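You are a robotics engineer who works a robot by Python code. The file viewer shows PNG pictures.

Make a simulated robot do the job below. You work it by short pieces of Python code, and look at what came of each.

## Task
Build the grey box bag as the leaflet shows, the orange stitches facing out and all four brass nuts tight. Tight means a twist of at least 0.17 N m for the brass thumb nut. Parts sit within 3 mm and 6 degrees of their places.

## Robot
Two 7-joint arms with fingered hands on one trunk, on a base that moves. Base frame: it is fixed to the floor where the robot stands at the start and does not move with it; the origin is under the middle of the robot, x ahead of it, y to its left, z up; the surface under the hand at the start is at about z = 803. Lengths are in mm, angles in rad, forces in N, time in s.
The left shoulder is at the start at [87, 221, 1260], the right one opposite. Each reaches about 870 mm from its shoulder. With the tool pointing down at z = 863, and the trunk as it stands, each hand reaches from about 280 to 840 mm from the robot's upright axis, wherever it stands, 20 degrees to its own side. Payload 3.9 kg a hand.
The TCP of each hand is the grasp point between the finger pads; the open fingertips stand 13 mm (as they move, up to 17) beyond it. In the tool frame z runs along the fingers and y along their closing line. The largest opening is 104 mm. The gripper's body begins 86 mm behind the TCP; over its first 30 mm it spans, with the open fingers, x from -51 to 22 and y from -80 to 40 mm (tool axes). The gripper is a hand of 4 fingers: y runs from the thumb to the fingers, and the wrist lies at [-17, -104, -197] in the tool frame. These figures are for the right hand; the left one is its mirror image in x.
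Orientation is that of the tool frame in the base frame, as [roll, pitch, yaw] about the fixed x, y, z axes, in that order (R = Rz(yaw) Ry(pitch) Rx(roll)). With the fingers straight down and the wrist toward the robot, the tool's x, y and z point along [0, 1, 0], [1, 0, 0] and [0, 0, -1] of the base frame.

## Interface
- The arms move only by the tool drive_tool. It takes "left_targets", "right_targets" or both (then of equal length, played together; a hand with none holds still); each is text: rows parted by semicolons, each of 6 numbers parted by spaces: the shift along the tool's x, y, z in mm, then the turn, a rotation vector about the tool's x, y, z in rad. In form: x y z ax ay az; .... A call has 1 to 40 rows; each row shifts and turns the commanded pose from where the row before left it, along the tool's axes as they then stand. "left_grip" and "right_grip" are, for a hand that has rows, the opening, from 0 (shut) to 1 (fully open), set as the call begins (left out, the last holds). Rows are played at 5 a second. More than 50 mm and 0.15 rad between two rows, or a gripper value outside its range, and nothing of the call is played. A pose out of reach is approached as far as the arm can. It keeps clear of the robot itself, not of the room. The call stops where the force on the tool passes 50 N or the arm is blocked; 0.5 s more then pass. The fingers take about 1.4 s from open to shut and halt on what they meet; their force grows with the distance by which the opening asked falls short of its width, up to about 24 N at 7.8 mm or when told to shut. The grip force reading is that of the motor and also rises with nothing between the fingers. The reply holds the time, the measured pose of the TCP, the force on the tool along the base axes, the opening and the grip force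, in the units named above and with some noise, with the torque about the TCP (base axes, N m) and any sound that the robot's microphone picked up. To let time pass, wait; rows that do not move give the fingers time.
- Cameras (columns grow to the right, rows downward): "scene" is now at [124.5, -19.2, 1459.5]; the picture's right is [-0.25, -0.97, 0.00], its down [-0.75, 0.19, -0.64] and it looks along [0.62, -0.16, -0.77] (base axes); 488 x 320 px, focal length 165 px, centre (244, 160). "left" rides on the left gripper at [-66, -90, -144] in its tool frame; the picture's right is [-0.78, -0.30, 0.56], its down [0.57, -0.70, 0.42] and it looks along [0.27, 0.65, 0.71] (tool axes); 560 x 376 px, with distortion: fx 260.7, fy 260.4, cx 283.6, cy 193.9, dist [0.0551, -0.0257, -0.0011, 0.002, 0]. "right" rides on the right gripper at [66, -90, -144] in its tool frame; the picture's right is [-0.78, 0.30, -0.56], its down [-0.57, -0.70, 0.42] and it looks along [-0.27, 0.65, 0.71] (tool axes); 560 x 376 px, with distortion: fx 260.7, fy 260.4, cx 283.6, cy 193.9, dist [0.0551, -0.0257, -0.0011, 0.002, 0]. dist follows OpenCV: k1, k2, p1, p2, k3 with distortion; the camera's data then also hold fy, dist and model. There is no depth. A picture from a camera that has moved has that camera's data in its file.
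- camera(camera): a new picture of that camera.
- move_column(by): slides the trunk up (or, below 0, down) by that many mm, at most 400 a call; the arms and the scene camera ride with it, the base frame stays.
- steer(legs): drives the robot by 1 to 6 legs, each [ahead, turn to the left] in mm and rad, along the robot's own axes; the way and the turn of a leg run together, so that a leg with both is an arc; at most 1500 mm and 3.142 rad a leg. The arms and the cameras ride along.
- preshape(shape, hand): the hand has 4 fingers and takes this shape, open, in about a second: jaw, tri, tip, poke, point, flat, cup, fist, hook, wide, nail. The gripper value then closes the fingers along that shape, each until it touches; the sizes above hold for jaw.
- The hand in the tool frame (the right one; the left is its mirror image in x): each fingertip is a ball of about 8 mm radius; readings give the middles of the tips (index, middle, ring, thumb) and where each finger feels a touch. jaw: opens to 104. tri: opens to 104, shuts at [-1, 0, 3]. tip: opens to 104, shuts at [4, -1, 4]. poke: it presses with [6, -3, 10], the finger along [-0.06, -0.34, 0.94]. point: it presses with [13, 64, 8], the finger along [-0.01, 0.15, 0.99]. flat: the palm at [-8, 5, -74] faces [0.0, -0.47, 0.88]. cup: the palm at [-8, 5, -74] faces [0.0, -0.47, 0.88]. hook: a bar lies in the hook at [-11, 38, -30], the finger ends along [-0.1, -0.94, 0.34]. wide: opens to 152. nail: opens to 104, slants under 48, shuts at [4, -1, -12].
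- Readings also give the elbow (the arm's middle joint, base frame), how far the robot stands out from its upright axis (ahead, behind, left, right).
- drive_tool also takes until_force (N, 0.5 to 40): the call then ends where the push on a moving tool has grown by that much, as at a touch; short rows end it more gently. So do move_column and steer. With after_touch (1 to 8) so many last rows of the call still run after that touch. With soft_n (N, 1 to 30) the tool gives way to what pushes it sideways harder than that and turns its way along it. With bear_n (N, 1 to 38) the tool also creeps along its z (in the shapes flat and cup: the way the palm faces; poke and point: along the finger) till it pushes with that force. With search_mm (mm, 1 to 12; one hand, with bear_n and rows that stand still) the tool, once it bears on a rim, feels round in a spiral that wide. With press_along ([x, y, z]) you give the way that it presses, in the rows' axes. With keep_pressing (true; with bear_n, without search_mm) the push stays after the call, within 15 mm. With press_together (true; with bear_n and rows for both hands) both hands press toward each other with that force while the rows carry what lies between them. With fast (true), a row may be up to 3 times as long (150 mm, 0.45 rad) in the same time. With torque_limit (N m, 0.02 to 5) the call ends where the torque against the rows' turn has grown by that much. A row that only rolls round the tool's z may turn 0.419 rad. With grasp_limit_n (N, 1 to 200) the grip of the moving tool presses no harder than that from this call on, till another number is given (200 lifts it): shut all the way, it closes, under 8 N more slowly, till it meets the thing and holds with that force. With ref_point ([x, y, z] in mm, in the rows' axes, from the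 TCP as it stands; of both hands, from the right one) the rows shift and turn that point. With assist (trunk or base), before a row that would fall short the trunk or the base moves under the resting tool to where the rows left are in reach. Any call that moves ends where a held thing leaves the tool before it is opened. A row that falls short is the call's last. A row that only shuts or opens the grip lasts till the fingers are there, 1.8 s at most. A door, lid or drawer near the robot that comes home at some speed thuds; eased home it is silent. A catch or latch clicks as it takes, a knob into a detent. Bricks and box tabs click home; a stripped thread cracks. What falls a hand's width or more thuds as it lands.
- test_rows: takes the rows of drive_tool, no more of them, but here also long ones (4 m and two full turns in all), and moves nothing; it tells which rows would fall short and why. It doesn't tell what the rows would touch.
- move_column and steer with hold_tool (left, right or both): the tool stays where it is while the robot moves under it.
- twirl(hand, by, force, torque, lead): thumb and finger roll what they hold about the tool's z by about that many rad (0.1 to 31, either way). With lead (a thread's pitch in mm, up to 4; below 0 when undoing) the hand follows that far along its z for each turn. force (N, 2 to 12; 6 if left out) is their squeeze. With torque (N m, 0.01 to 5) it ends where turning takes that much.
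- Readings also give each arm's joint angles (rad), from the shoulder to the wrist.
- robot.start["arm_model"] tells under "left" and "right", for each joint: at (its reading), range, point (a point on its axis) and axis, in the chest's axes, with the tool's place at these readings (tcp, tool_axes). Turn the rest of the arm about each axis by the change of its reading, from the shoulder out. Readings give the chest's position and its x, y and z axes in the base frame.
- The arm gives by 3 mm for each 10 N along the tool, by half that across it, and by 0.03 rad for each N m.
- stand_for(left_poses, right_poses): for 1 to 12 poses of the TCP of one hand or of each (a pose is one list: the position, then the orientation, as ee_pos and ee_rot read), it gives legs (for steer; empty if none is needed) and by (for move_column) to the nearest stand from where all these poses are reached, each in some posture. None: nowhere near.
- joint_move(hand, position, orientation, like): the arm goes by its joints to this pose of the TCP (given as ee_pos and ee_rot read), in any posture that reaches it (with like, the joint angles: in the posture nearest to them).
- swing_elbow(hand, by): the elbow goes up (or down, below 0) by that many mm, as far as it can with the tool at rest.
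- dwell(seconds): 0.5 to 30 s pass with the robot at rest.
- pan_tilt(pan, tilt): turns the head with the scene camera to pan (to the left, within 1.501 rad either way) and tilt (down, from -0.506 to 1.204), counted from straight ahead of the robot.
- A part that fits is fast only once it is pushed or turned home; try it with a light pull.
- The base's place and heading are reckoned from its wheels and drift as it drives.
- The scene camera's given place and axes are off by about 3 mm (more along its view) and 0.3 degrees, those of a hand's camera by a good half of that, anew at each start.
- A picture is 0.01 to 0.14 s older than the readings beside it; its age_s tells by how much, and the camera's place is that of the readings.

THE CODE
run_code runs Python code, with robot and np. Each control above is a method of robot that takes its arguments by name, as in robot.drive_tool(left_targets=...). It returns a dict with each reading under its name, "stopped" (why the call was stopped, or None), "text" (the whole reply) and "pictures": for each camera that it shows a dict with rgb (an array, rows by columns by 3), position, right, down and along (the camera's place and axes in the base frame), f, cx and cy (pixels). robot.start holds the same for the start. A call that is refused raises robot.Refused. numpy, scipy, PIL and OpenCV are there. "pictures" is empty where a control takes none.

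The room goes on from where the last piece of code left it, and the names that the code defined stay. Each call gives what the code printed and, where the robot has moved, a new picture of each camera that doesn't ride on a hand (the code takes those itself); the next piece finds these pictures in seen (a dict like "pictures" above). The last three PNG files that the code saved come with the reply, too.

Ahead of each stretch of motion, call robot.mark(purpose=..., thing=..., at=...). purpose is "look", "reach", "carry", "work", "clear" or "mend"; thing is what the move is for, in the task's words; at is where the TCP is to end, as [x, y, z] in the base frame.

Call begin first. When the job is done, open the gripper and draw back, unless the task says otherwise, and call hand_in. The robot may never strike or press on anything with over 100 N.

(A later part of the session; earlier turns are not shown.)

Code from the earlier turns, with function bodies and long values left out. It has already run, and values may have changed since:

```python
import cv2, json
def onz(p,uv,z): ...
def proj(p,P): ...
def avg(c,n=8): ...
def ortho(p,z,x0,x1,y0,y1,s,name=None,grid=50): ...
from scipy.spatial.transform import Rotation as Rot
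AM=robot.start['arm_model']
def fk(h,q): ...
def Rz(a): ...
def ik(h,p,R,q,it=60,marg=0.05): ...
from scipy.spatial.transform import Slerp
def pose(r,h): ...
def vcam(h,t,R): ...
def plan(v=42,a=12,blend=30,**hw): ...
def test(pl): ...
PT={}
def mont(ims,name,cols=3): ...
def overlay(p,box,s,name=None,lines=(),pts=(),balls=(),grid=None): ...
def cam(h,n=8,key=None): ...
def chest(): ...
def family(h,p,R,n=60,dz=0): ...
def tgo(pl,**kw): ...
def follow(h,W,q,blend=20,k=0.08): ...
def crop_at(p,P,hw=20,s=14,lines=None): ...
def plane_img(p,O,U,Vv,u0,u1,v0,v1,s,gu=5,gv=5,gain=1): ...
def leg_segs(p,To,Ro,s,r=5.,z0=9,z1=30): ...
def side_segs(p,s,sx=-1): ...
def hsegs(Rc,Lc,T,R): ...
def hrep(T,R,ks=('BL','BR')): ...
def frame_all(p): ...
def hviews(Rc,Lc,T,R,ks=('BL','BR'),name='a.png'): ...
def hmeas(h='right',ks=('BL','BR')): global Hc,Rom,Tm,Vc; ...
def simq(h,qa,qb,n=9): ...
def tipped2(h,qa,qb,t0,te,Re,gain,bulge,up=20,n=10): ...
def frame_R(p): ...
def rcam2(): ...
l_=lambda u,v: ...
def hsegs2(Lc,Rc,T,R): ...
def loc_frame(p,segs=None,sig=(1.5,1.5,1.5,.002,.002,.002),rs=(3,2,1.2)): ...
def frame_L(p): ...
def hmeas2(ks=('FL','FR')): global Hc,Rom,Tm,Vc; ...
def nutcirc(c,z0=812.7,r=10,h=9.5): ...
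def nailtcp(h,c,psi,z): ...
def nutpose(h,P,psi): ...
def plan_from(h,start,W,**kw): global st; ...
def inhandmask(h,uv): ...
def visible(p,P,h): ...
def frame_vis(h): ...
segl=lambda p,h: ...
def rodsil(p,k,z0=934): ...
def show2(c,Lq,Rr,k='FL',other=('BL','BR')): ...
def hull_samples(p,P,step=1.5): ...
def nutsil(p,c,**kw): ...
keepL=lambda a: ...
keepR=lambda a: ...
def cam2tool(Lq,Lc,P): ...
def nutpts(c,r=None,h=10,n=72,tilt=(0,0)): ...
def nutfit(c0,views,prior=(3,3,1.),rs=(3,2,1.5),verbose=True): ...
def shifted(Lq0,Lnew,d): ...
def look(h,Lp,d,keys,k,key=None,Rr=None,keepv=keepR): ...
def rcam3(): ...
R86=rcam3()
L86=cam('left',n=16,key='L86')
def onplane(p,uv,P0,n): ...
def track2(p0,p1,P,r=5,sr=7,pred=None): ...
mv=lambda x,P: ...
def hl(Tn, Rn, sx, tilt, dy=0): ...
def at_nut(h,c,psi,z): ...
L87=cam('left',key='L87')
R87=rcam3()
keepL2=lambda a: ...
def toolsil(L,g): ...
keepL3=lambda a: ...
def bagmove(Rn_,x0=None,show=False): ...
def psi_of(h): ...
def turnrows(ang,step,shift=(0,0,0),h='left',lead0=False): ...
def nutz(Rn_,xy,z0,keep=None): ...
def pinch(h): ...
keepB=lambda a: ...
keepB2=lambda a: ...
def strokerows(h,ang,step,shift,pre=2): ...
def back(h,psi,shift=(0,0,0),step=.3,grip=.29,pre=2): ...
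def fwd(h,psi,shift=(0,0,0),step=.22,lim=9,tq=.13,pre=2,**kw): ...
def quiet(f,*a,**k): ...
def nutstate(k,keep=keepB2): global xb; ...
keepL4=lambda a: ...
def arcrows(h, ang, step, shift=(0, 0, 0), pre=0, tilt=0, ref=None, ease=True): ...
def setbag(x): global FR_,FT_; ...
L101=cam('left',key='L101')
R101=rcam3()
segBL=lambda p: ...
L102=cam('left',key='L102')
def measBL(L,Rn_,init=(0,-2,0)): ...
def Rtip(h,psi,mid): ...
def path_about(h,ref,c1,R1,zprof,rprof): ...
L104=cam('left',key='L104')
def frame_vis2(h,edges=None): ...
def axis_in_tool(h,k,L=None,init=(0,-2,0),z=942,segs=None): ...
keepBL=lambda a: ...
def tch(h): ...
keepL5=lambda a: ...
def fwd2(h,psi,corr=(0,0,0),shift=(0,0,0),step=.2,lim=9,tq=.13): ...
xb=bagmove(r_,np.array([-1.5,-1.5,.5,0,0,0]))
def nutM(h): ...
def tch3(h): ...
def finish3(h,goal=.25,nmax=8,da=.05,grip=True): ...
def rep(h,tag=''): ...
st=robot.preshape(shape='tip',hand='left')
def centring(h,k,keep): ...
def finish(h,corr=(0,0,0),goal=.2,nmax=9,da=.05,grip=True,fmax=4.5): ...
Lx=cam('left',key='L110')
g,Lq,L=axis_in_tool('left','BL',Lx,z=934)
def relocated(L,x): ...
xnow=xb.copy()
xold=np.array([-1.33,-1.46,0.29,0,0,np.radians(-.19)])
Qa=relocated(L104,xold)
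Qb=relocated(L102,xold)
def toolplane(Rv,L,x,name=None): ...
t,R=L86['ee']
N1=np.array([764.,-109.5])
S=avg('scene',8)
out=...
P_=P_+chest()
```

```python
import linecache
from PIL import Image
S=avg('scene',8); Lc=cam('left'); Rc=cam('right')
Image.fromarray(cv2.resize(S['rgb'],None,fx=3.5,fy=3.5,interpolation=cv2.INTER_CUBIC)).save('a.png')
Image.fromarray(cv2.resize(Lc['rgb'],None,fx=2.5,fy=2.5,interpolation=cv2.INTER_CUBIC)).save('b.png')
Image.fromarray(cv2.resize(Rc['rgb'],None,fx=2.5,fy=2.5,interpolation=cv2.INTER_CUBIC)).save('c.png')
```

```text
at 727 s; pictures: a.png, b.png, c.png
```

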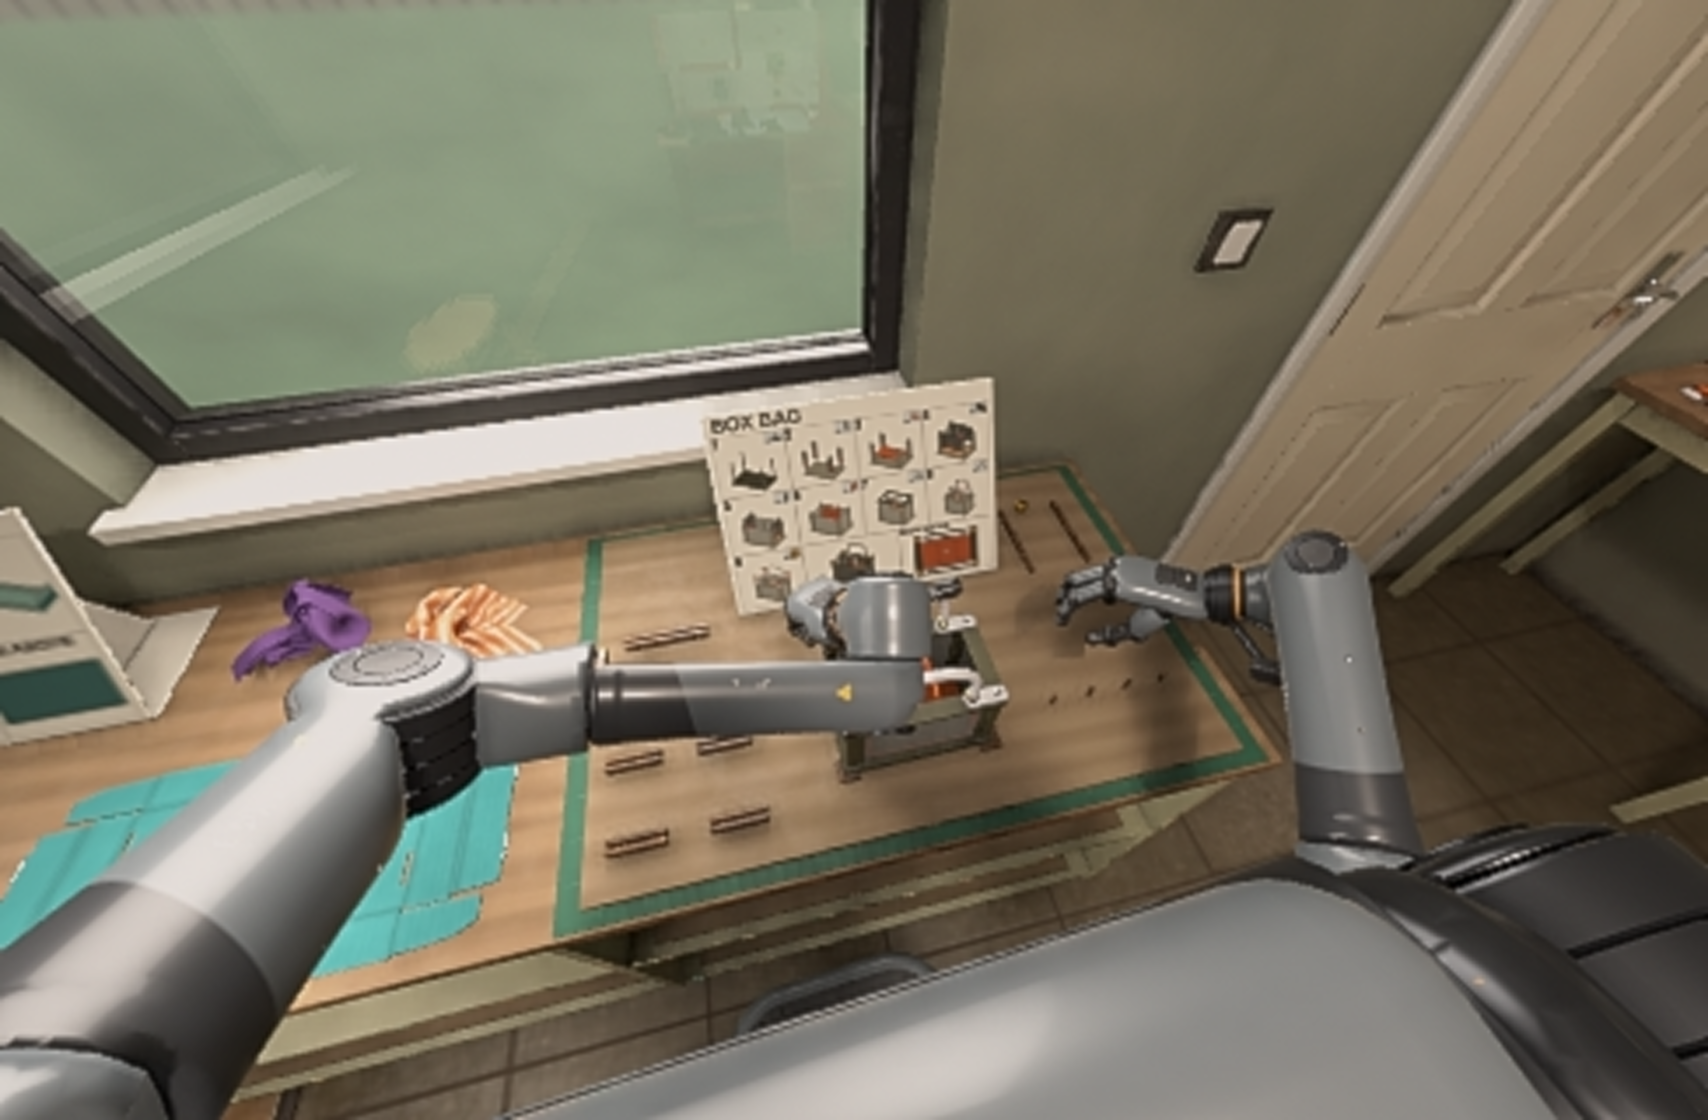

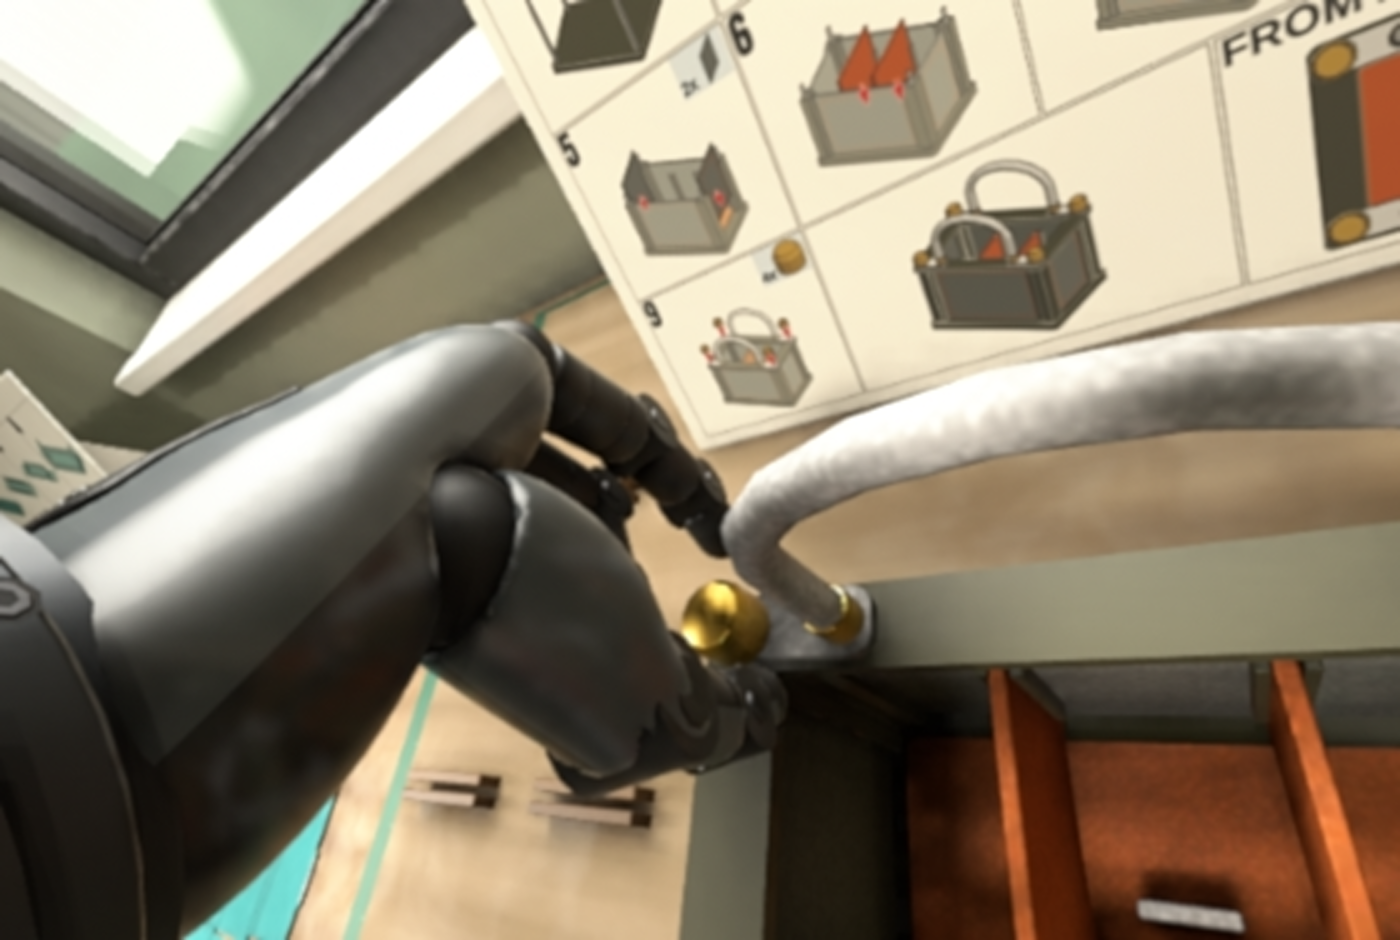

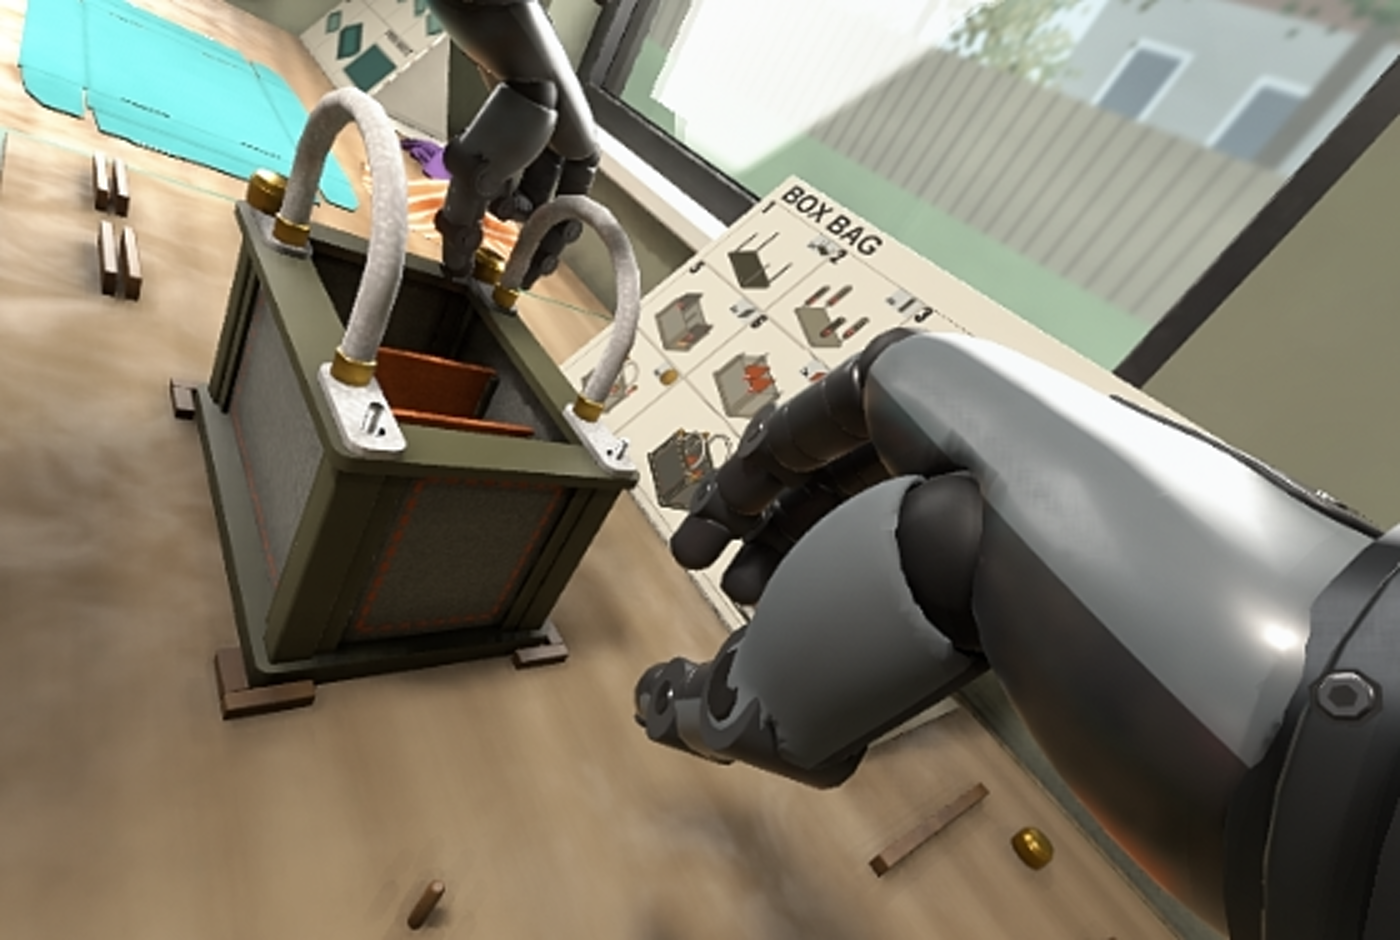

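```python
def capsules(h,q,ch):
    t,R,P,A=fk(h,np.array(q,float)); P=P+ch; t=t+ch
    a5=A[4]*np.sign(A[4]@(P[5]-P[4])); e=P[4]+a5*((P[5]-P[4])@a5); side=(P[5]-e)/np.linalg.norm(P[5]-e)
    sx=1 if h=='right' else -1
    return {'upper':(P[2],P[3],55),'elbow':(P[3],P[4],48),'fore':(P[4],e,36),'wrist':(e,P[5]+side*5,42),'flange':(P[5],t+R@[-12*sx,-45,-110],36),'cam':(t+R@[66*sx,-90,-144],t+R@[40*sx,-90,-165],22)}
def handle_pts():
    out=[]
    for a,b in (('FLt','FRt'),('BLt','BRt')):
        A_,B_=PT[a][:2],PT[b][:2]; c=(A_+B_)/2; u=(A_-B_)/np.linalg.norm(A_-B_); hw=np.linalg.norm(A_-B_)/2-32.5
        for th in np.linspace(0,np.pi,25): out.append(np.r_[c+u*hw*np.cos(th),1014-hw+hw*np.sin(th)])
        for z in np.arange(935,1014-hw,6):
            for s_ in (-1,1): out.append(np.r_[c+u*hw*s_,z])
    return np.array(out)
HPt=handle_pts()
def segd(P,a,b):
    d=b-a; s=np.clip((P-a)@d/(d@d),0,1); return np.linalg.norm(P-a-s[:,None]*d,axis=1)
def clear(h,q,ch):
    return {k:round(float(segd(HPt,a,b).min()-r-5)) for k,(a,b,r) in capsules(h,q,ch).items()}
# check the capsule model in the scene picture
L_=[]
for h in ('left','right'):
    for k,(a,b,r) in capsules(h,st[h+'_joint angles'],chest()).items():
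        v=(a+b)/2-S['position']; n=np.cross(b-a,v); n/=np.linalg.norm(n)
        L_+= [(np.linspace(a+n*r,b+n*r,6),(255,0,0)),(np.linspace(a-n*r,b-n*r,6),(255,0,0))]
L_+=[(HPt[:25],(0,0,255))]
im=overlay(S,(60,120,420,280),5,'a.png',lines=L_)
N1=np.array([764,-109.5,812.7])
for psi in (85,95):
    p,R=nailtcp('right',N1,psi,807)
    for dz in (0,-40,-80):
        fam=family('right',p,R,n=50,dz=dz)
        print('psi',psi,'dz',dz,len(fam))
        seen_=[]
        for m_,q,el in fam:
            if any(np.abs(q-s_).max()<.25 for s_ in seen_): continue
            seen_.append(q); print('   ',q.round(2),'el',(el+[0,0,dz]).round(),clear('right',q,chest()+[0,0,dz]))
```

```text
99, 'cam': 44}
    [ 0.96  0.42 -1.44  0.41 -0.74  0.97  1.35] el [ 475. -274. 1159.] {'upper': 118, 'elbow': 80, 'fore': 32, 'wrist': 79, 'flange': 99, 'cam': 44}
    [ 0.79  0.15  0.21  0.4  -2.4   1.24  1.35] el [ 455. -240. 1125.] {'upper': 86, 'elbow': 16, 'fore': 0, 'wrist': 79, 'flange': 99, 'cam': 44}
    [ 0.91  0.38 -1.11  0.37 -1.08  1.03  1.37] el [ 470. -267. 1150.] {'upper': 109, 'elbow': 67, 'fore': 27, 'wrist': 80, 'flange': 98, 'cam': 44}
    [ 0.8  -0.07  0.35  0.69  0.45 -1.38 -1.56] el [ 447. -182. 1119.] {'upper': 75, 'elbow': 10, 'fore': 6, 'wrist': 92, 'flange': 98, 'cam': 44}
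    [ 1.25 -0.09  2.09  0.37 -1.04 -1.19 -1.89] el [ 496. -168. 1196.] {'upper': 126, 'elbow': 90, 'fore': 59, 'wrist': 91, 'flange': 98, 'cam': 44}
    [ 0.82  0.25 -0.26  0.35 -1.94  1.17  1.38] el [ 462. -252. 1135.] {'upper': 94, 'elbow': 35, 'fore': 11, 'wrist': 81, 'flange': 98, 'cam': 44}
    [ 1.2   0.45 -2.28  0.63  0.2   0.81  1.13] el [ 499. -276. 1206.] {'upper': 156, 'elbow': 109, 'fore': 40, 'wrist': 66, 'flange': 98, 'cam': 44}
    [ 0.89 -0.14  0.66  0.62  0.19 -1.38 -1.66] el [ 457. -165. 1134.] {'upper': 82, 'elbow': 25, 'fore': 15, 'wrist': 92, 'flange': 99, 'cam': 44}
    [ 1.3  -0.15  2.4   0.82  2.02  1.22  0.81] el [ 491. -145. 1199.] {'upper': 131, 'elbow': 73, 'fore': 4, 'wrist': 50, 'flange': 99, 'cam': 44}
    [ 0.93 -0.17  1.41  0.67  2.78  1.39  1.08] el [ 454. -167. 1130.] {'upper': 80, 'elbow': 5, 'fore': -21, 'wrist': 64, 'flange': 99, 'cam': 44}
    [ 1.35  0.25 -2.46  0.48 -2.8  -0.89 -1.81] el [ 513. -212. 1228.] {'upper': 158, 'elbow': 118, 'fore': 77, 'wrist': 91, 'flange': 99, 'cam': 44}
    [ 0.79  0.04  0.61  0.48 -2.8   1.32  1.29] el [ 450. -221. 1118.] {'upper': 78, 'elbow': 1, 'fore': -11, 'wrist': 76, 'flange': 98, 'cam': 44}
psi 85 dz -80 33
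    [ 0.84  0.54 -0.89  1.06  1.59 -1.05 -1.15] el [ 458. -318. 1114.] {'upper': 114, 'elbow': 61, 'fore': 19, 'wrist': 72, 'flange': 99, 'cam': 44}
    [ 1.01  0.63 -1.24  1.05  1.93 -0.89 -1.19] el [ 479. -326. 1157.] {'upper': 142, 'elbow': 96, 'fore': 37, 'wrist': 75, 'flange': 99, 'cam': 44}
    [ 0.7   0.34 -0.47  1.03  1.2  -1.27 -1.2 ] el [ 437. -280. 1072.] {'upper': 78, 'elbow': 12, 'fore': -5, 'wrist': 75, 'flange': 98, 'cam': 44}
    [ 1.07  0.59 -1.64  0.7  -0.59  0.88  1.43] el [ 485. -314. 1158.] {'upper': 135, 'elbow': 101, 'fore': 46, 'wrist': 84, 'flange': 99, 'cam': 44}
    [ 1.19  0.6  -1.95  0.76 -0.25  0.8   1.33] el [ 496. -311. 1182.] {'upper': 151, 'elbow': 109, 'fore': 48, 'wrist': 78, 'flange': 99, 'cam': 44}
    [ 0.98  0.56 -1.36  0.65 -0.88  0.95  1.5 ] el [ 476. -312. 1139.] {'upper': 121, 'elbow': 88, 'fore': 42, 'wrist': 88, 'flange': 98, 'cam': 44}
    [ 0.72  0.23 -0.04  0.63 -2.2   1.32  1.51] el [ 443. -259. 1074.] {'upper': 65, 'elbow': 6, 'fore': 0, 'wrist': 89, 'flange': 99, 'cam': 44}
    [ 1.21  0.62 -1.61  0.99  2.35 -0.77 -1.34] el [ 501. -311. 1200.] {'upper': 165, 'elbow': 114, 'fore': 56, 'wrist': 84, 'flange': 99, 'cam': 44}
    [ 0.67  0.08 -0.05  0.97  0.78 -1.44 -1.33] el [ 429. -221. 1057.] {'upper': 56, 'elbow': -27, 'fore': -19, 'wrist': 83, 'flange': 99, 'cam': 44}
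    [ 0.71  0.1   0.29  0.67 -2.53  1.41  1.45] el [ 438. -234. 1066.] {'upper': 55, 'elbow': -18, 'fore': -14, 'wrist': 85, 'flange': 99, 'cam': 44}
    [ 0.75 -0.11  0.35  0.9   0.41 -1.52 -1.49] el [ 435. -173. 1068.] {'upper': 51, 'elbow': -25, 'fore': -15, 'wrist': 92, 'flange': 99, 'cam': 44}
    [ 1.4  -0.17  2.2   0.62 -1.08 -1.27 -1.97] el [ 499. -132. 1189.] {'upper': 121, 'elbow': 88, 'fore': 60, 'wrist': 91, 'flange': 99, 'cam': 44}
    [ 1.35  0.56 -1.9   0.91  2.74 -0.74 -1.51] el [ 515. -285. 1225.] {'upper': 174, 'elbow': 123, 'fore': 69, 'wrist': 92, 'flange': 99, 'cam': 44}
    [ 1.45 -0.2   2.46  1.03  2.    1.28  0.76] el [ 496. -118. 1195.] {'upper': 130, 'elbow': 74, 'fore': 2, 'wrist': 47, 'flange': 99, 'cam': 44}
    [ 1.51  0.34 -2.47  0.72 -2.76 -0.83 -1.83] el [ 525. -225. 1241.] {'upper': 172, 'elbow': 127, 'fore': 83, 'wrist': 91, 'flange': 99, 'cam': 44}
    [ 1.41  0.52 -2.47  0.91  0.44  0.74  1.04] el [ 516. -282. 1228.] {'upper': 176, 'elbow': 119, 'fore': 43, 'wrist': 61, 'flange': 99, 'cam': 44}
    [ 0.73 -0.01  0.57  0.73 -2.8   1.47  1.37] el [ 435. -209. 1063.] {'upper': 51, 'elbow': -35, 'fore': -26, 'wrist': 81, 'flange': 99, 'cam': 44}
psi 95 dz 0 0
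psi 95 dz -40 17
    [ 0.95  0.31 -0.84  0.58  1.64 -1.17 -1.55] el [ 480. -248. 1160.] {'upper': 108, 'elbow': 68, 'fore': 36, 'wrist': 106, 'flange': 107, 'cam': 53}
    [ 1.03  0.35 -1.14  0.56  1.95 -1.09 -1.59] el [ 490. -250. 1177.] {'upper': 122, 'elbow': 81, 'fore': 48, 'wrist': 107, 'flange': 107, 'cam': 53}
    [ 1.1   0.34 -1.37  0.5   2.21 -1.06 -1.65] el [ 497. -241. 1190.] {'upper': 129, 'elbow': 88, 'fore': 56, 'wrist': 110, 'flange': 107, 'cam': 53}
    [ 0.99  0.03  0.27  0.32  0.59 -1.33 -1.75] el [ 485. -193. 1169.] {'upper': 103, 'elbow': 53, 'fore': 32, 'wrist': 110, 'flange': 107, 'cam': 53}
    [ 1.17  0.23 -1.66  0.28  2.57 -1.09 -1.77] el [ 499. -206. 1193.] {'upper': 125, 'elbow': 90, 'fore': 61, 'wrist': 110, 'flange': 107, 'cam': 53}
    [1.01 0.04 1.58 0.28 2.56 1.31 1.02] el [ 477. -223. 1153.] {'upper': 96, 'elbow': 38, 'fore': 5, 'wrist': 85, 'flange': 107, 'cam': 53}
    [ 1.22 -0.03  2.39  0.56  1.86  1.26  0.83] el [ 492. -183. 1184.] {'upper': 115, 'elbow': 67, 'fore': 15, 'wrist': 75, 'flange': 108, 'cam': 53}
psi 95 dz -80 41
    [ 0.94  0.49 -0.96  0.89  1.73 -1.15 -1.38] el [ 476. -296. 1131.] {'upper': 106, 'elbow': 68, 'fore': 31, 'wrist': 96, 'flange': 108, 'cam': 53}
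    [ 0.77  0.23 -0.32  0.85  1.1  -1.41 -1.43] el [ 452. -247. 1083.] {'upper': 59, 'elbow': 7, 'fore': -3, 'wrist': 99, 'flange': 107, 'cam': 53}
    [ 1.1   0.48 -1.71  0.51 -0.51  1.05  1.25] el [ 491. -283. 1152.] {'upper': 113, 'elbow': 83, 'fore': 44, 'wrist': 99, 'flange': 108, 'cam': 53}
    [ 1.22  0.49 -2.1   0.6  -0.08  0.97  1.15] el [ 502. -282. 1177.] {'upper': 132, 'elbow': 94, 'fore': 49, 'wrist': 93, 'flange': 108, 'cam': 53}
    [ 0.83  0.18  0.13  0.44 -2.36  1.4   1.29] el [ 465. -243. 1098.] {'upper': 61, 'elbow': 10, 'fore': -2, 'wrist': 101, 'flange': 108, 'cam': 53}
    [ 1.    0.44 -1.3   0.43 -0.94  1.14  1.3 ] el [ 483. -276. 1134.] {'upper': 96, 'elbow': 71, 'fore': 35, 'wrist': 102, 'flange': 108, 'cam': 53}
    [ 0.81 -0.01  0.19  0.76  0.59 -1.54 -1.59] el [ 453. -193. 1084.] {'upper': 46, 'elbow': -9, 'fore': -8, 'wrist': 108, 'flange': 108, 'cam': 53}
    [ 0.94  0.39 -0.94  0.4  -1.29  1.21  1.32] el [ 478. -269. 1123.] {'upper': 85, 'elbow': 56, 'fore': 27, 'wrist': 103, 'flange': 108, 'cam': 53}
    [ 0.88  0.3  -0.44  0.39 -1.79  1.3   1.32] el [ 472. -259. 1111.] {'upper': 74, 'elbow': 35, 'fore': 15, 'wrist': 103, 'flange': 108, 'cam': 53}
    [ 1.28 -0.14  1.81  0.45 -0.82 -1.39 -1.97] el [ 497. -153. 1167.] {'upper': 98, 'elbow': 68, 'fore': 50, 'wrist': 109, 'flange': 108, 'cam': 53}
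    [ 1.37 -0.06  2.34  0.4  -1.31 -1.3  -2.  ] el [ 505. -164. 1182.] {'upper': 111, 'elbow': 81, 'fore': 62, 'wrist': 109, 'flange': 108, 'cam': 53}
    [ 1.31  0.48 -1.82  0.74  2.68 -0.93 -1.65] el [ 515. -266. 1207.] {'upper': 151, 'elbow': 107, 'fore': 71, 'wrist': 110, 'flange': 108, 'cam': 53}
    [ 1.17 -0.23  1.84  0.81  2.36  1.5   0.86] el [ 476. -138. 1134.] {'upper': 76, 'elbow': 25, 'fore': -14, 'wrist': 76, 'flange': 108, 'cam': 53}
    [ 1.39 -0.14  2.41  0.87  1.91  1.35  0.73] el [ 499. -139. 1183.] {'upper': 115, 'elbow': 64, 'fore': 11, 'wrist': 70, 'flange': 108, 'cam': 53}
    [ 0.97 -0.17  1.34  0.72  2.76  1.56  1.01] el [ 462. -163. 1102.] {'upper': 53, 'elbow': -8, 'fore': -28, 'wrist': 85, 'flange': 108, 'cam': 53}
    [ 1.44  0.26 -2.5   0.52 -2.79 -1.02 -1.9 ] el [ 520. -210. 1215.] {'upper': 144, 'elbow': 108, 'fore': 80, 'wrist': 109, 'flange': 108, 'cam': 53}
    [ 1.36  0.44 -2.52  0.72  0.4   0.93  0.99] el [ 515. -265. 1207.] {'upper': 150, 'elbow': 102, 'fore': 49, 'wrist': 84, 'flange': 108, 'cam': 53}
at 727 s; pictures: a.png
```

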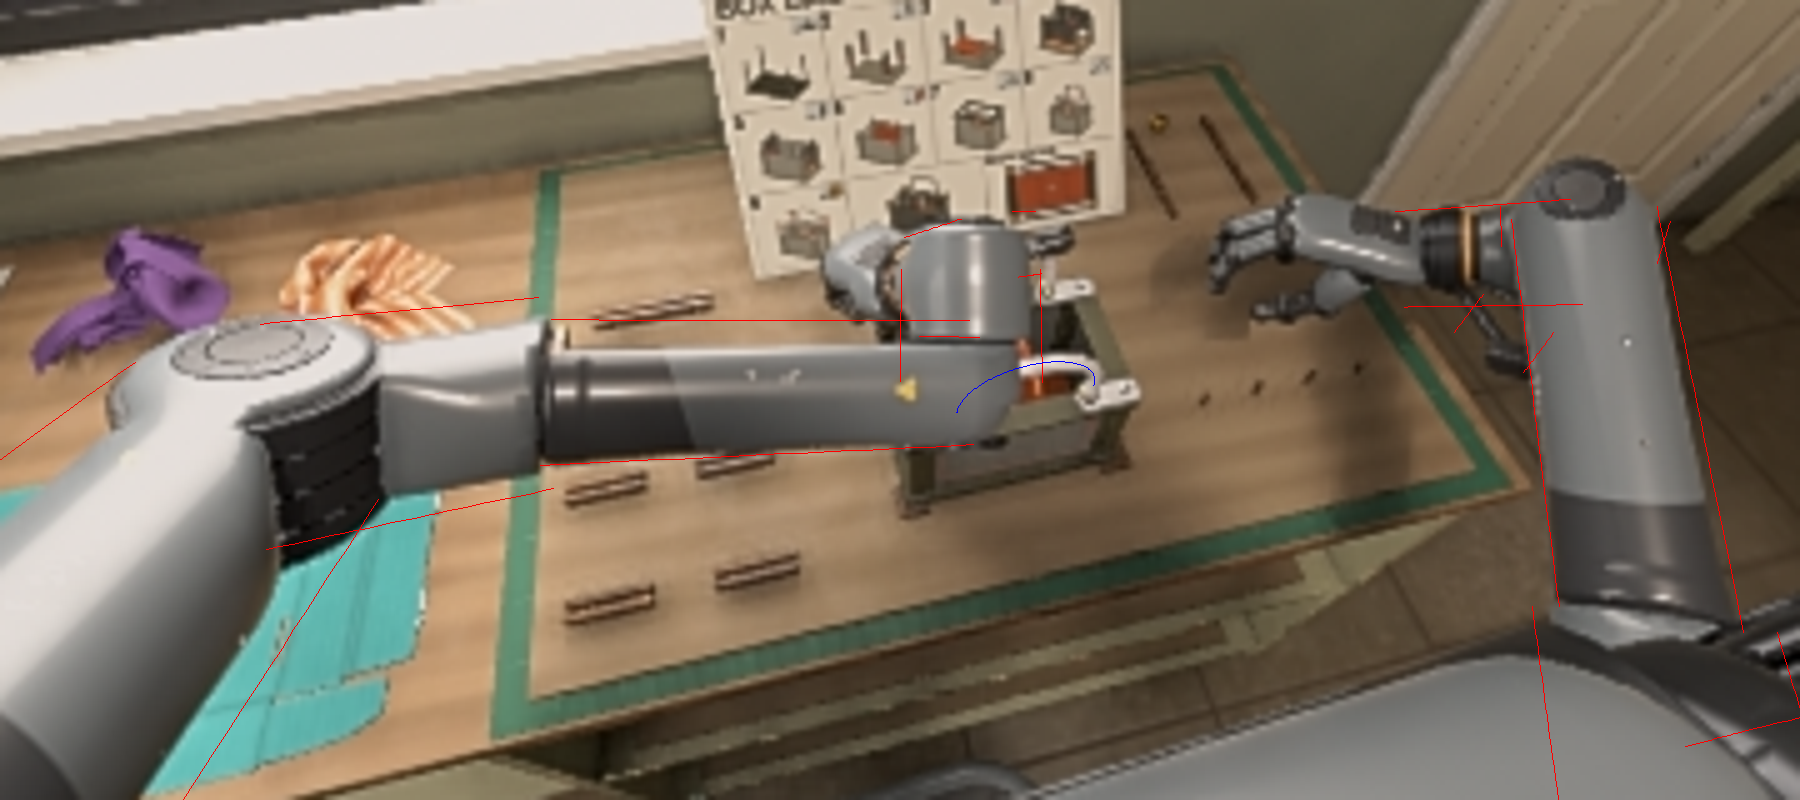

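```python
tR,RR_=pose(st,'right'); My=np.diag([1,-1,1.]); Mx=np.diag([-1,1,1.])
print('right cam',Rc['position'],Rc['along'])
tLv=np.array([tR[0],-350-tR[1],tR[2]]); RLv=My@RR_@Mx
print(tLv,RLv)
def vis_report(p,Ps):
    for nm,P in Ps.items():
        uv=proj(p,np.array([P]))[0]; d=(P-p['position']); L=np.linalg.norm(d); d/=L
        W=HPt-p['position']; al=W@d; lat=np.linalg.norm(W-al[:,None]*d,axis=1)[al<L].min() if (al<L).any() else 999
        print('  ',nm,uv.round(),'dist',round(L),'handle gap',round(lat-5,1),'in hand',inhandmask('left',uv[None])[0])
Ps={'FR':np.r_[PT['FRt'][:2],941],'BR':np.r_[PT['BRt'][:2],941],'N1':N1+[0,0,7],'FLstop':np.array([510,-70,815.]),'BLstop':np.array([650,-70,815.])}
for d in ([0,0,0],[-30,0,0],[-40,10,0],[-30,10,20]):
    q=vcam('left',tLv+d,RLv); print(d,q['position'].round()); vis_report(q,Ps)
N4=np.array([907,-494,812.7])
for psi in (-30,-15,0):
    p,R=nailtcp('right',N4,psi,807)
    print(psi,[(dz,len(family('right',p,R,n=15,dz=dz))) for dz in (-100,-140,-180,-220,-260)])
```

```text
right cam [ 437.66 -451.53 1066.32] [ 0.75  0.52 -0.4 ]
[572.6  30.4 965. ] [[ 0.73  0.66  0.18]
 [ 0.66 -0.63 -0.41]
 [-0.15  0.42 -0.89]]
[0, 0, 0] [ 439.  102. 1066.]
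   FR [464.  75.] dist 393 handle gap 4.1 in hand False
   BR [378. 103.] dist 433 handle gap 11.6 in hand False
   N1 [299. 230.] dist 459 handle gap 83.2 in hand True
   FLstop [476. 284.] dist 312 handle gap 108.2 in hand False
   BLstop [346. 260.] dist 370 handle gap 108.4 in hand False
[-30, 0, 0] [ 409.  102. 1066.]
   FR [435.  85.] dist 401 handle gap 6.5 in hand False
   BR [359. 109.] dist 447 handle gap 8.1 in hand False
   N1 [288. 229.] dist 481 handle gap 81.2 in hand True
   FLstop [439. 277.] dist 321 handle gap 110.3 in hand False
   BLstop [328. 256.] dist 388 handle gap 109.6 in hand False
[-40, 10, 0] [ 399.  112. 1066.]
   FR [428.  84.] dist 413 handle gap 7.1 in hand False
   BR [356. 107.] dist 460 handle gap 6.5 in hand False
   N1 [287. 225.] dist 493 handle gap 83.2 in hand True
   FLstop [431. 267.] dist 329 handle gap 112.3 in hand False
   BLstop [326. 250.] dist 399 handle gap 111.0 in hand False
[-30, 10, 20] [ 409.  112. 1086.]
   FR [441.  96.] dist 416 handle gap 6.2 in hand False
   BR [367. 117.] dist 461 handle gap 12.1 in hand False
   N1 [296. 233.] dist 496 handle gap 81.1 in hand True
   FLstop [447. 282.] dist 342 handle gap 109.3 in hand False
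   BLstop [337. 260.] dist 406 handle gap 108.5 in hand False
-30 [(-100, 0), (-140, 0), (-180, 1), (-220, 8), (-260, 7)]
-15 [(-100, 0), (-140, 0), (-180, 0), (-220, 5), (-260, 7)]
0 [(-100, 0), (-140, 0), (-180, 0), (-220, 0), (-260, 0)]
at 727 s; pictures: none, as the robot has not moved
```

```python
def lview(C,yaw,pitch=0):
    R=Rz(yaw)@RLv; c=vcam('left',np.zeros(3),R); ax=np.cross(c['along'],[0,0,1]); ax/=np.linalg.norm(ax); R=Rot.from_rotvec(ax*np.radians(pitch)).as_matrix()@R
    return np.array(C,float)-R@[-66,-90,-144],R
for C,yaw,pit in (([425,102,1066],12,0),([425,102,1066],10,-5),([440,110,1066],8,-8),([425,110,1080],10,-8)):
    t_,R_=lview(C,yaw,pit); q=vcam('left',t_,R_); print(C,yaw,pit,t_.round()); vis_report(q,Ps)
```

```text
[425, 102, 1066] 12 0 [571.  60. 965.]
   FR [543.  45.] dist 396 handle gap 5.3 in hand False
   BR [435.  74.] dist 440 handle gap 12.3 in hand False
   N1 [334. 204.] dist 469 handle gap 82.3 in hand False
   FLstop [512. 277.] dist 316 handle gap 109.2 in hand False
   BLstop [377. 238.] dist 378 handle gap 109.1 in hand False
[425, 102, 1066] 10 -5 [561.  59. 952.]
   FR [512.  31.] dist 396 handle gap 5.3 in hand False
   BR [411.  59.] dist 440 handle gap 12.3 in hand False
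   N1 [314. 189.] dist 469 handle gap 82.3 in hand False
   FLstop [477. 253.] dist 316 handle gap 109.2 in hand False
   BLstop [355. 221.] dist 378 handle gap 109.1 in hand False
[440, 110, 1066] 8 -8 [568.  65. 945.]
   FR [509.  16.] dist 400 handle gap 3.9 in hand False
   BR [407.  45.] dist 439 handle gap 11.3 in hand False
   N1 [308. 180.] dist 462 handle gap 85.6 in hand False
   FLstop [476. 238.] dist 317 handle gap 109.3 in hand False
   BLstop [352. 210.] dist 373 handle gap 109.4 in hand False
[425, 110, 1080] 10 -8 [555.  70. 959.]
   FR [508.  30.] dist 408 handle gap 5.0 in hand False
   BR [410.  53.] dist 450 handle gap 12.2 in hand False
   N1 [313. 181.] dist 480 handle gap 82.6 in hand False
   FLstop [468. 242.] dist 331 handle gap 108.7 in hand False
   BLstop [353. 212.] dist 391 handle gap 108.4 in hand False
at 727 s; pictures: none, as the robot has not moved
```

```python
tLv,RLv2=lview([412,105,1070],12,-3); vis_report(vcam('left',tLv,RLv2),Ps); print(tLv)
t0,R0=pose(st,'left'); xt=R0[:,0]
WL=[(t0+[0,0,22],R0),(t0+xt*35+[0,0,50],R0),(tLv+[0,0,50],RLv2)]
pN,RN1=nailtcp('right',N1,95,985)
tR,RR_=pose(st,'right'); sl=Slerp([0,1],Rot.from_matrix([RR_,RN1]))
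WR=[(np.array([690,-365,1005.]),sl(.4).as_matrix()),(np.array([760,-250,1010.]),sl(.8).as_matrix()),(pN,RN1)]
for p_,ps,q_1,el in follow('right',WR,st['right_joint angles'])[::8]: print(p_.round(),q_1.round(2),el.round(),clear('right',q_1,chest()))
pl=plan(left=WL,right=WR,blend=25); test(pl)
```

```text
FR [519.  40.] dist 404 handle gap 6.2 in hand False
   BR [420.  66.] dist 449 handle gap 10.2 in hand False
   N1 [323. 193.] dist 482 handle gap 81.7 in hand False
   FLstop [481. 258.] dist 324 handle gap 110.1 in hand False
   BLstop [362. 224.] dist 390 handle gap 109.5 in hand False
[552.56  65.22 961.13]
[ 573. -380.  965.] [-0.2   0.41  0.53  1.82  1.52 -1.49 -1.07] [ 180. -352. 1085.] {'upper': 327, 'elbow': 280, 'fore': 269, 'wrist': 282, 'flange': 205, 'cam': 234}
[ 609. -376.  977.] [-0.11  0.57  0.4   1.74  1.57 -1.45 -1.07] [ 211. -390. 1105.] {'upper': 320, 'elbow': 276, 'fore': 268, 'wrist': 283, 'flange': 209, 'cam': 231}
[ 646. -371.  990.] [ 0.02  0.7   0.27  1.63  1.61 -1.44 -1.1 ] [ 251. -415. 1128.] {'upper': 309, 'elbow': 270, 'fore': 268, 'wrist': 289, 'flange': 202, 'cam': 235}
[ 681. -365. 1002.] [ 0.19  0.79  0.13  1.5   1.64 -1.46 -1.14] [ 297. -428. 1152.] {'upper': 294, 'elbow': 264, 'fore': 270, 'wrist': 288, 'flange': 202, 'cam': 246}
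[ 706. -338. 1006.] [ 0.32  0.82 -0.02  1.45  1.65 -1.45 -1.16] [ 330. -428. 1168.] {'upper': 281, 'elbow': 253, 'fore': 260, 'wrist': 271, 'flange': 186, 'cam': 226}
[ 727. -304. 1008.] [ 0.44  0.82 -0.17  1.4   1.63 -1.44 -1.18] [ 361. -421. 1181.] {'upper': 266, 'elbow': 238, 'fore': 246, 'wrist': 252, 'flange': 168, 'cam': 203}
[ 748. -270. 1009.] [ 0.58  0.8  -0.32  1.33  1.62 -1.45 -1.2 ] [ 394. -406. 1194.] {'upper': 248, 'elbow': 224, 'fore': 230, 'wrist': 240, 'flange': 158, 'cam': 185}
[ 761. -234. 1007.] [ 0.69  0.76 -0.44  1.29  1.61 -1.44 -1.21] [ 419. -389. 1204.] {'upper': 234, 'elbow': 211, 'fore': 212, 'wrist': 227, 'flange': 149, 'cam': 166}
[ 763. -194. 1000.] [ 0.74  0.72 -0.54  1.29  1.6  -1.4  -1.18] [ 432. -376. 1206.] {'upper': 223, 'elbow': 196, 'fore': 193, 'wrist': 207, 'flange': 134, 'cam': 142}
[ 765. -155.  993.] [ 0.8   0.67 -0.63  1.27  1.58 -1.36 -1.16] [ 446. -359. 1209.] {'upper': 210, 'elbow': 182, 'fore': 177, 'wrist': 193, 'flange': 127, 'cam': 124}
[ 768. -116.  986.] [ 0.86  0.61 -0.71  1.23  1.57 -1.34 -1.14] [ 461. -336. 1213.] {'upper': 197, 'elbow': 170, 'fore': 164, 'wrist': 185, 'flange': 126, 'cam': 112}
13 rows: every row is in reach
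left fingertips at the last pose, as now bent (base frame): [[568.0, 45.0, 1018.0], [547.0, 92.0, 1050.0], [553.0, 111.0, 1053.0], [534.0, 77.0, 999.0]]
right fingertips at the last pose, as now bent (base frame): [[758.0, -86.0, 981.0], [778.0, -84.0, 981.0], [799.0, -111.0, 1040.0], [771.0, -130.0, 982.0]]
at 727 s; pictures: scene
```

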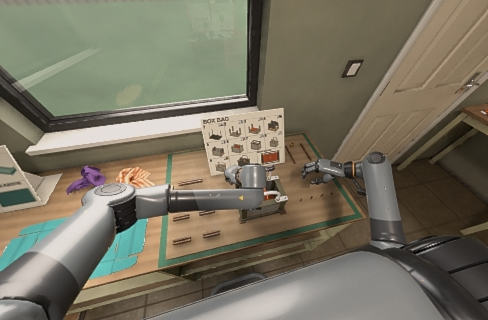

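```python
robot.mark(purpose='reach',thing='third brass nut',at=[float(x) for x in nailtcp('right',N1,95,807)[0].round()])
st=robot.preshape(shape='nail',hand='right')
tR,RR_=pose(st,'right')
pl=plan(left=WL,right=WR,blend=25)
tgo(pl,right_grip=.32,grasp_limit_n=200)
print(st['right_joint angles'],st['right_elbow'],st['chest position'],clear('right',st['right_joint angles'],chest()))
Lc=cam('left'); Rc=cam('right')
mont([Image.fromarray(cv2.resize(p['rgb'],None,fx=1.7,fy=1.7,interpolation=cv2.INTER_CUBIC)) for p in (Lc,Rc)],'a.png',cols=2)
```

```text
t 731.5 stopped None
left [ 552.2   64.4 1010.9] [2.754, 0.167, 0.948] F [-0.4  0.1  0.2] M [-0.01, -0.01, -0.03] w 35.4 g 0.0
right [ 767.8 -105.9  985.5] [-3.136, -0.003, -3.054] F [0.4 0.1 0.1] M [0.01, -0.01, 0.02] w 34.2 g 0.1
left joints allow a turn about the tool's z of: [0.349, -1.92]
right joints allow a turn about the tool's z of: [2.618, -0.698]
[0.754, 0.333, -0.325, 1.194, 1.161, -1.583, -1.192] [448.2, -277.2, 1165.1] [147.0, -0.6, 1342.4] {'upper': 135, 'elbow': 115, 'fore': 127, 'wrist': 186, 'flange': 128, 'cam': 113}
at 731 s; pictures: scene, a.png
```

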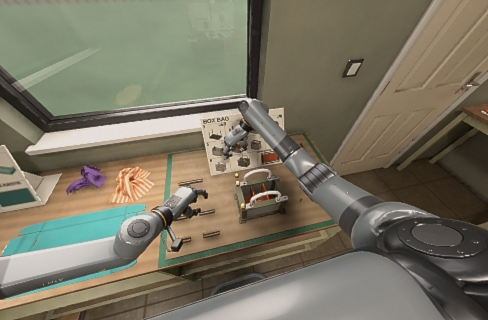

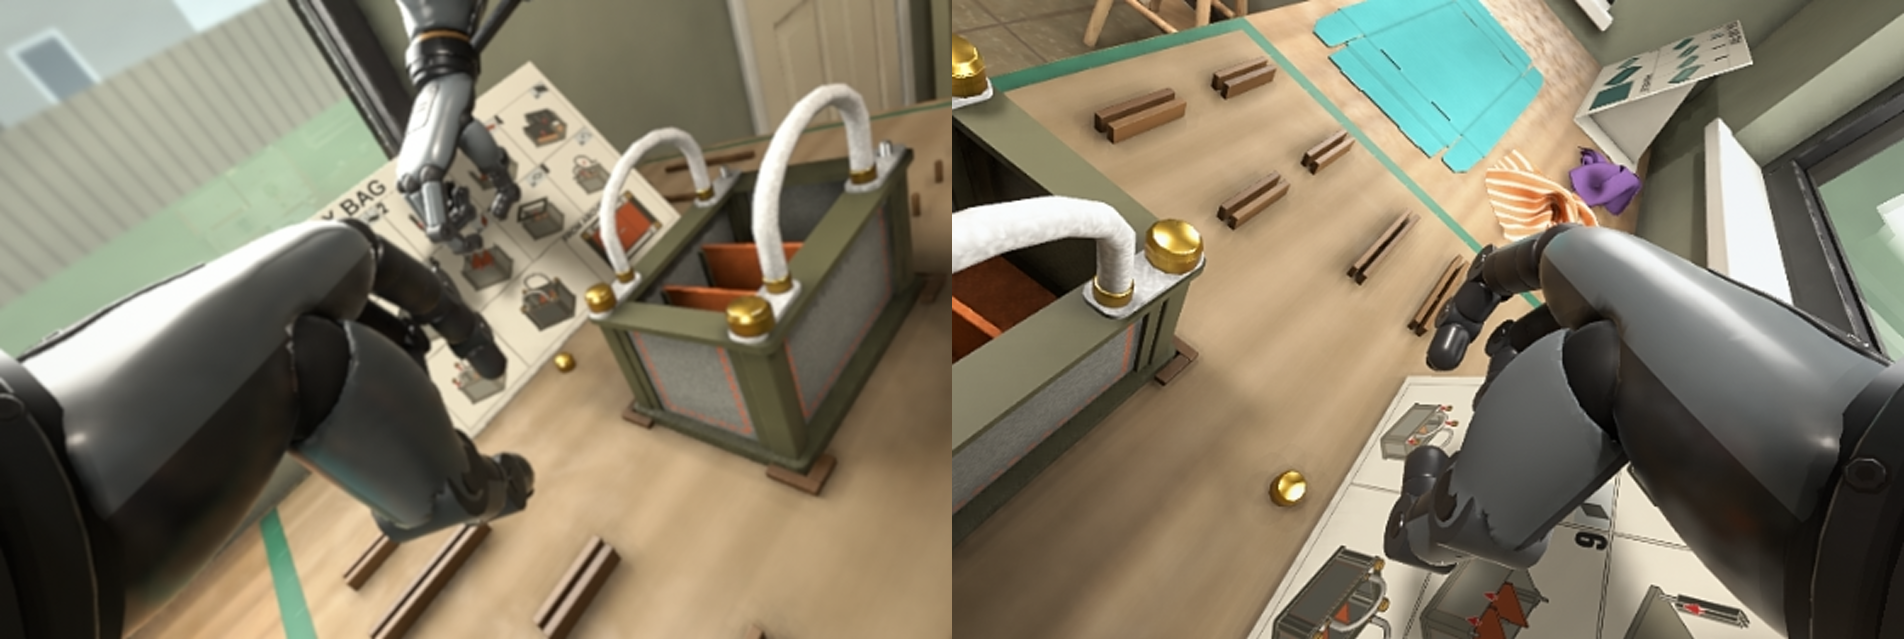

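```python
c1=nutfit(N1,[(Rc,None)],prior=(4,4,.2),rs=(5,3,1.5)); c2=nutfit(N1,[(Lc,None)],prior=(4,4,.2),rs=(4,2,1.5))
mont([crop_at(Rc,c1+[0,0,7],22,14,[(nutsil(Rc,c1),(255,0,0))]),crop_at(Lc,c2+[0,0,7],22,14,[(nutsil(Lc,c2),(255,0,0))])],'a.png',cols=2)
for uv in ([(1408-952)/1.7,376/1.7],[(1255-952)/1.7,636/1.7]): print('leaflet foot',onz(Rc,np.array(uv),815))
q0=np.array(st['right_joint angles'])
for dz in (-35,-45,-60):
    for psi in (95,100):
        p,R=nailtcp('right',c1,psi,807); ch=chest()+[0,0,dz]
        for q3 in (-.3,-.7,-1.1):
            qq=q0.copy(); qq[2]=q3; qq[4]=q0[4]-(q3-q0[2]); qq,ok=ik('right',p-ch,R,qq)
            print(dz,psi,ok,qq.round(2),(fk('right',qq)[2][3]+ch).round(),clear('right',qq,ch))
```

```text
nut [ 763.28 -107.2   812.7 ] bias [-0.15] [31]
nut [ 763.73 -108.03  812.7 ] bias [-0.16] [19]
leaflet foot [798.49  28.11 815.  ]
leaflet foot [ 794.5  -180.31  815.  ]
-35 95 True [ 0.9   0.17 -0.38  0.51  1.19 -1.28 -1.61] [ 473. -221. 1151.] {'upper': 95, 'elbow': 47, 'fore': 25, 'wrist': 108, 'flange': 106, 'cam': 53}
-35 95 True [ 0.92  0.24 -0.63  0.54  1.43 -1.22 -1.57] [ 476. -235. 1156.] {'upper': 101, 'elbow': 57, 'fore': 31, 'wrist': 106, 'flange': 106, 'cam': 53}
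-35 95 True [ 0.97  0.31 -0.91  0.55  1.71 -1.15 -1.57] [ 482. -244. 1167.] {'upper': 113, 'elbow': 73, 'fore': 40, 'wrist': 106, 'flange': 106, 'cam': 53}
-35 100 False [ 1.02  0.2  -0.76  0.36  1.59 -1.23 -1.72] [ 489. -213. 1177.] {'upper': 112, 'elbow': 69, 'fore': 43, 'wrist': 113, 'flange': 106, 'cam': 56}
-35 100 False [ 1.02  0.2  -0.76  0.36  1.59 -1.23 -1.72] [ 489. -213. 1177.] {'upper': 112, 'elbow': 69, 'fore': 43, 'wrist': 113, 'flange': 106, 'cam': 56}
-35 100 False [ 1.02  0.2  -0.76  0.36  1.59 -1.23 -1.72] [ 489. -213. 1177.] {'upper': 112, 'elbow': 69, 'fore': 43, 'wrist': 113, 'flange': 106, 'cam': 56}
-45 95 True [ 0.85  0.19 -0.38  0.63  1.17 -1.31 -1.54] [ 465. -232. 1130.] {'upper': 83, 'elbow': 34, 'fore': 16, 'wrist': 105, 'flange': 106, 'cam': 53}
-45 95 True [ 0.88  0.28 -0.64  0.66  1.42 -1.24 -1.51] [ 470. -249. 1139.] {'upper': 93, 'elbow': 49, 'fore': 24, 'wrist': 103, 'flange': 106, 'cam': 53}
-45 95 True [ 0.95  0.36 -0.92  0.67  1.7  -1.15 -1.51] [ 479. -261. 1156.] {'upper': 109, 'elbow': 70, 'fore': 36, 'wrist': 102, 'flange': 106, 'cam': 53}
-45 100 True [ 1.01  0.16 -0.51  0.35  1.34 -1.29 -1.72] [ 489. -208. 1167.] {'upper': 102, 'elbow': 59, 'fore': 36, 'wrist': 117, 'flange': 109, 'cam': 59}
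-45 100 True [ 1.    0.2  -0.64  0.41  1.47 -1.27 -1.69] [ 487. -217. 1164.] {'upper': 101, 'elbow': 60, 'fore': 36, 'wrist': 117, 'flange': 109, 'cam': 59}
-45 100 True [ 1.03  0.24 -0.89  0.41  1.72 -1.23 -1.69] [ 491. -222. 1171.] {'upper': 107, 'elbow': 67, 'fore': 43, 'wrist': 117, 'flange': 109, 'cam': 59}
-60 95 True [ 0.8   0.22 -0.37  0.76  1.15 -1.35 -1.48] [ 458. -242. 1107.] {'upper': 71, 'elbow': 21, 'fore': 7, 'wrist': 101, 'flange': 106, 'cam': 53}
-60 95 True [ 0.84  0.33 -0.63  0.78  1.41 -1.26 -1.44] [ 464. -264. 1119.] {'upper': 86, 'elbow': 41, 'fore': 17, 'wrist': 98, 'flange': 106, 'cam': 53}
-60 95 True [ 0.93  0.42 -0.93  0.79  1.7  -1.15 -1.44] [ 476. -279. 1142.] {'upper': 106, 'elbow': 67, 'fore': 32, 'wrist': 98, 'flange': 106, 'cam': 53}
-60 100 True [ 0.88  0.2  -0.39  0.62  1.19 -1.38 -1.6 ] [ 471. -231. 1124.] {'upper': 74, 'elbow': 33, 'fore': 15, 'wrist': 112, 'flange': 110, 'cam': 59}
-60 100 True [ 0.91  0.29 -0.64  0.65  1.43 -1.3  -1.57] [ 476. -247. 1132.] {'upper': 85, 'elbow': 47, 'fore': 23, 'wrist': 110, 'flange': 110, 'cam': 59}
-60 100 True [ 0.98  0.36 -0.92  0.65  1.71 -1.22 -1.57] [ 485. -258. 1149.] {'upper': 100, 'elbow': 63, 'fore': 35, 'wrist': 110, 'flange': 110, 'cam': 59}
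at 731 s; pictures: a.png
```

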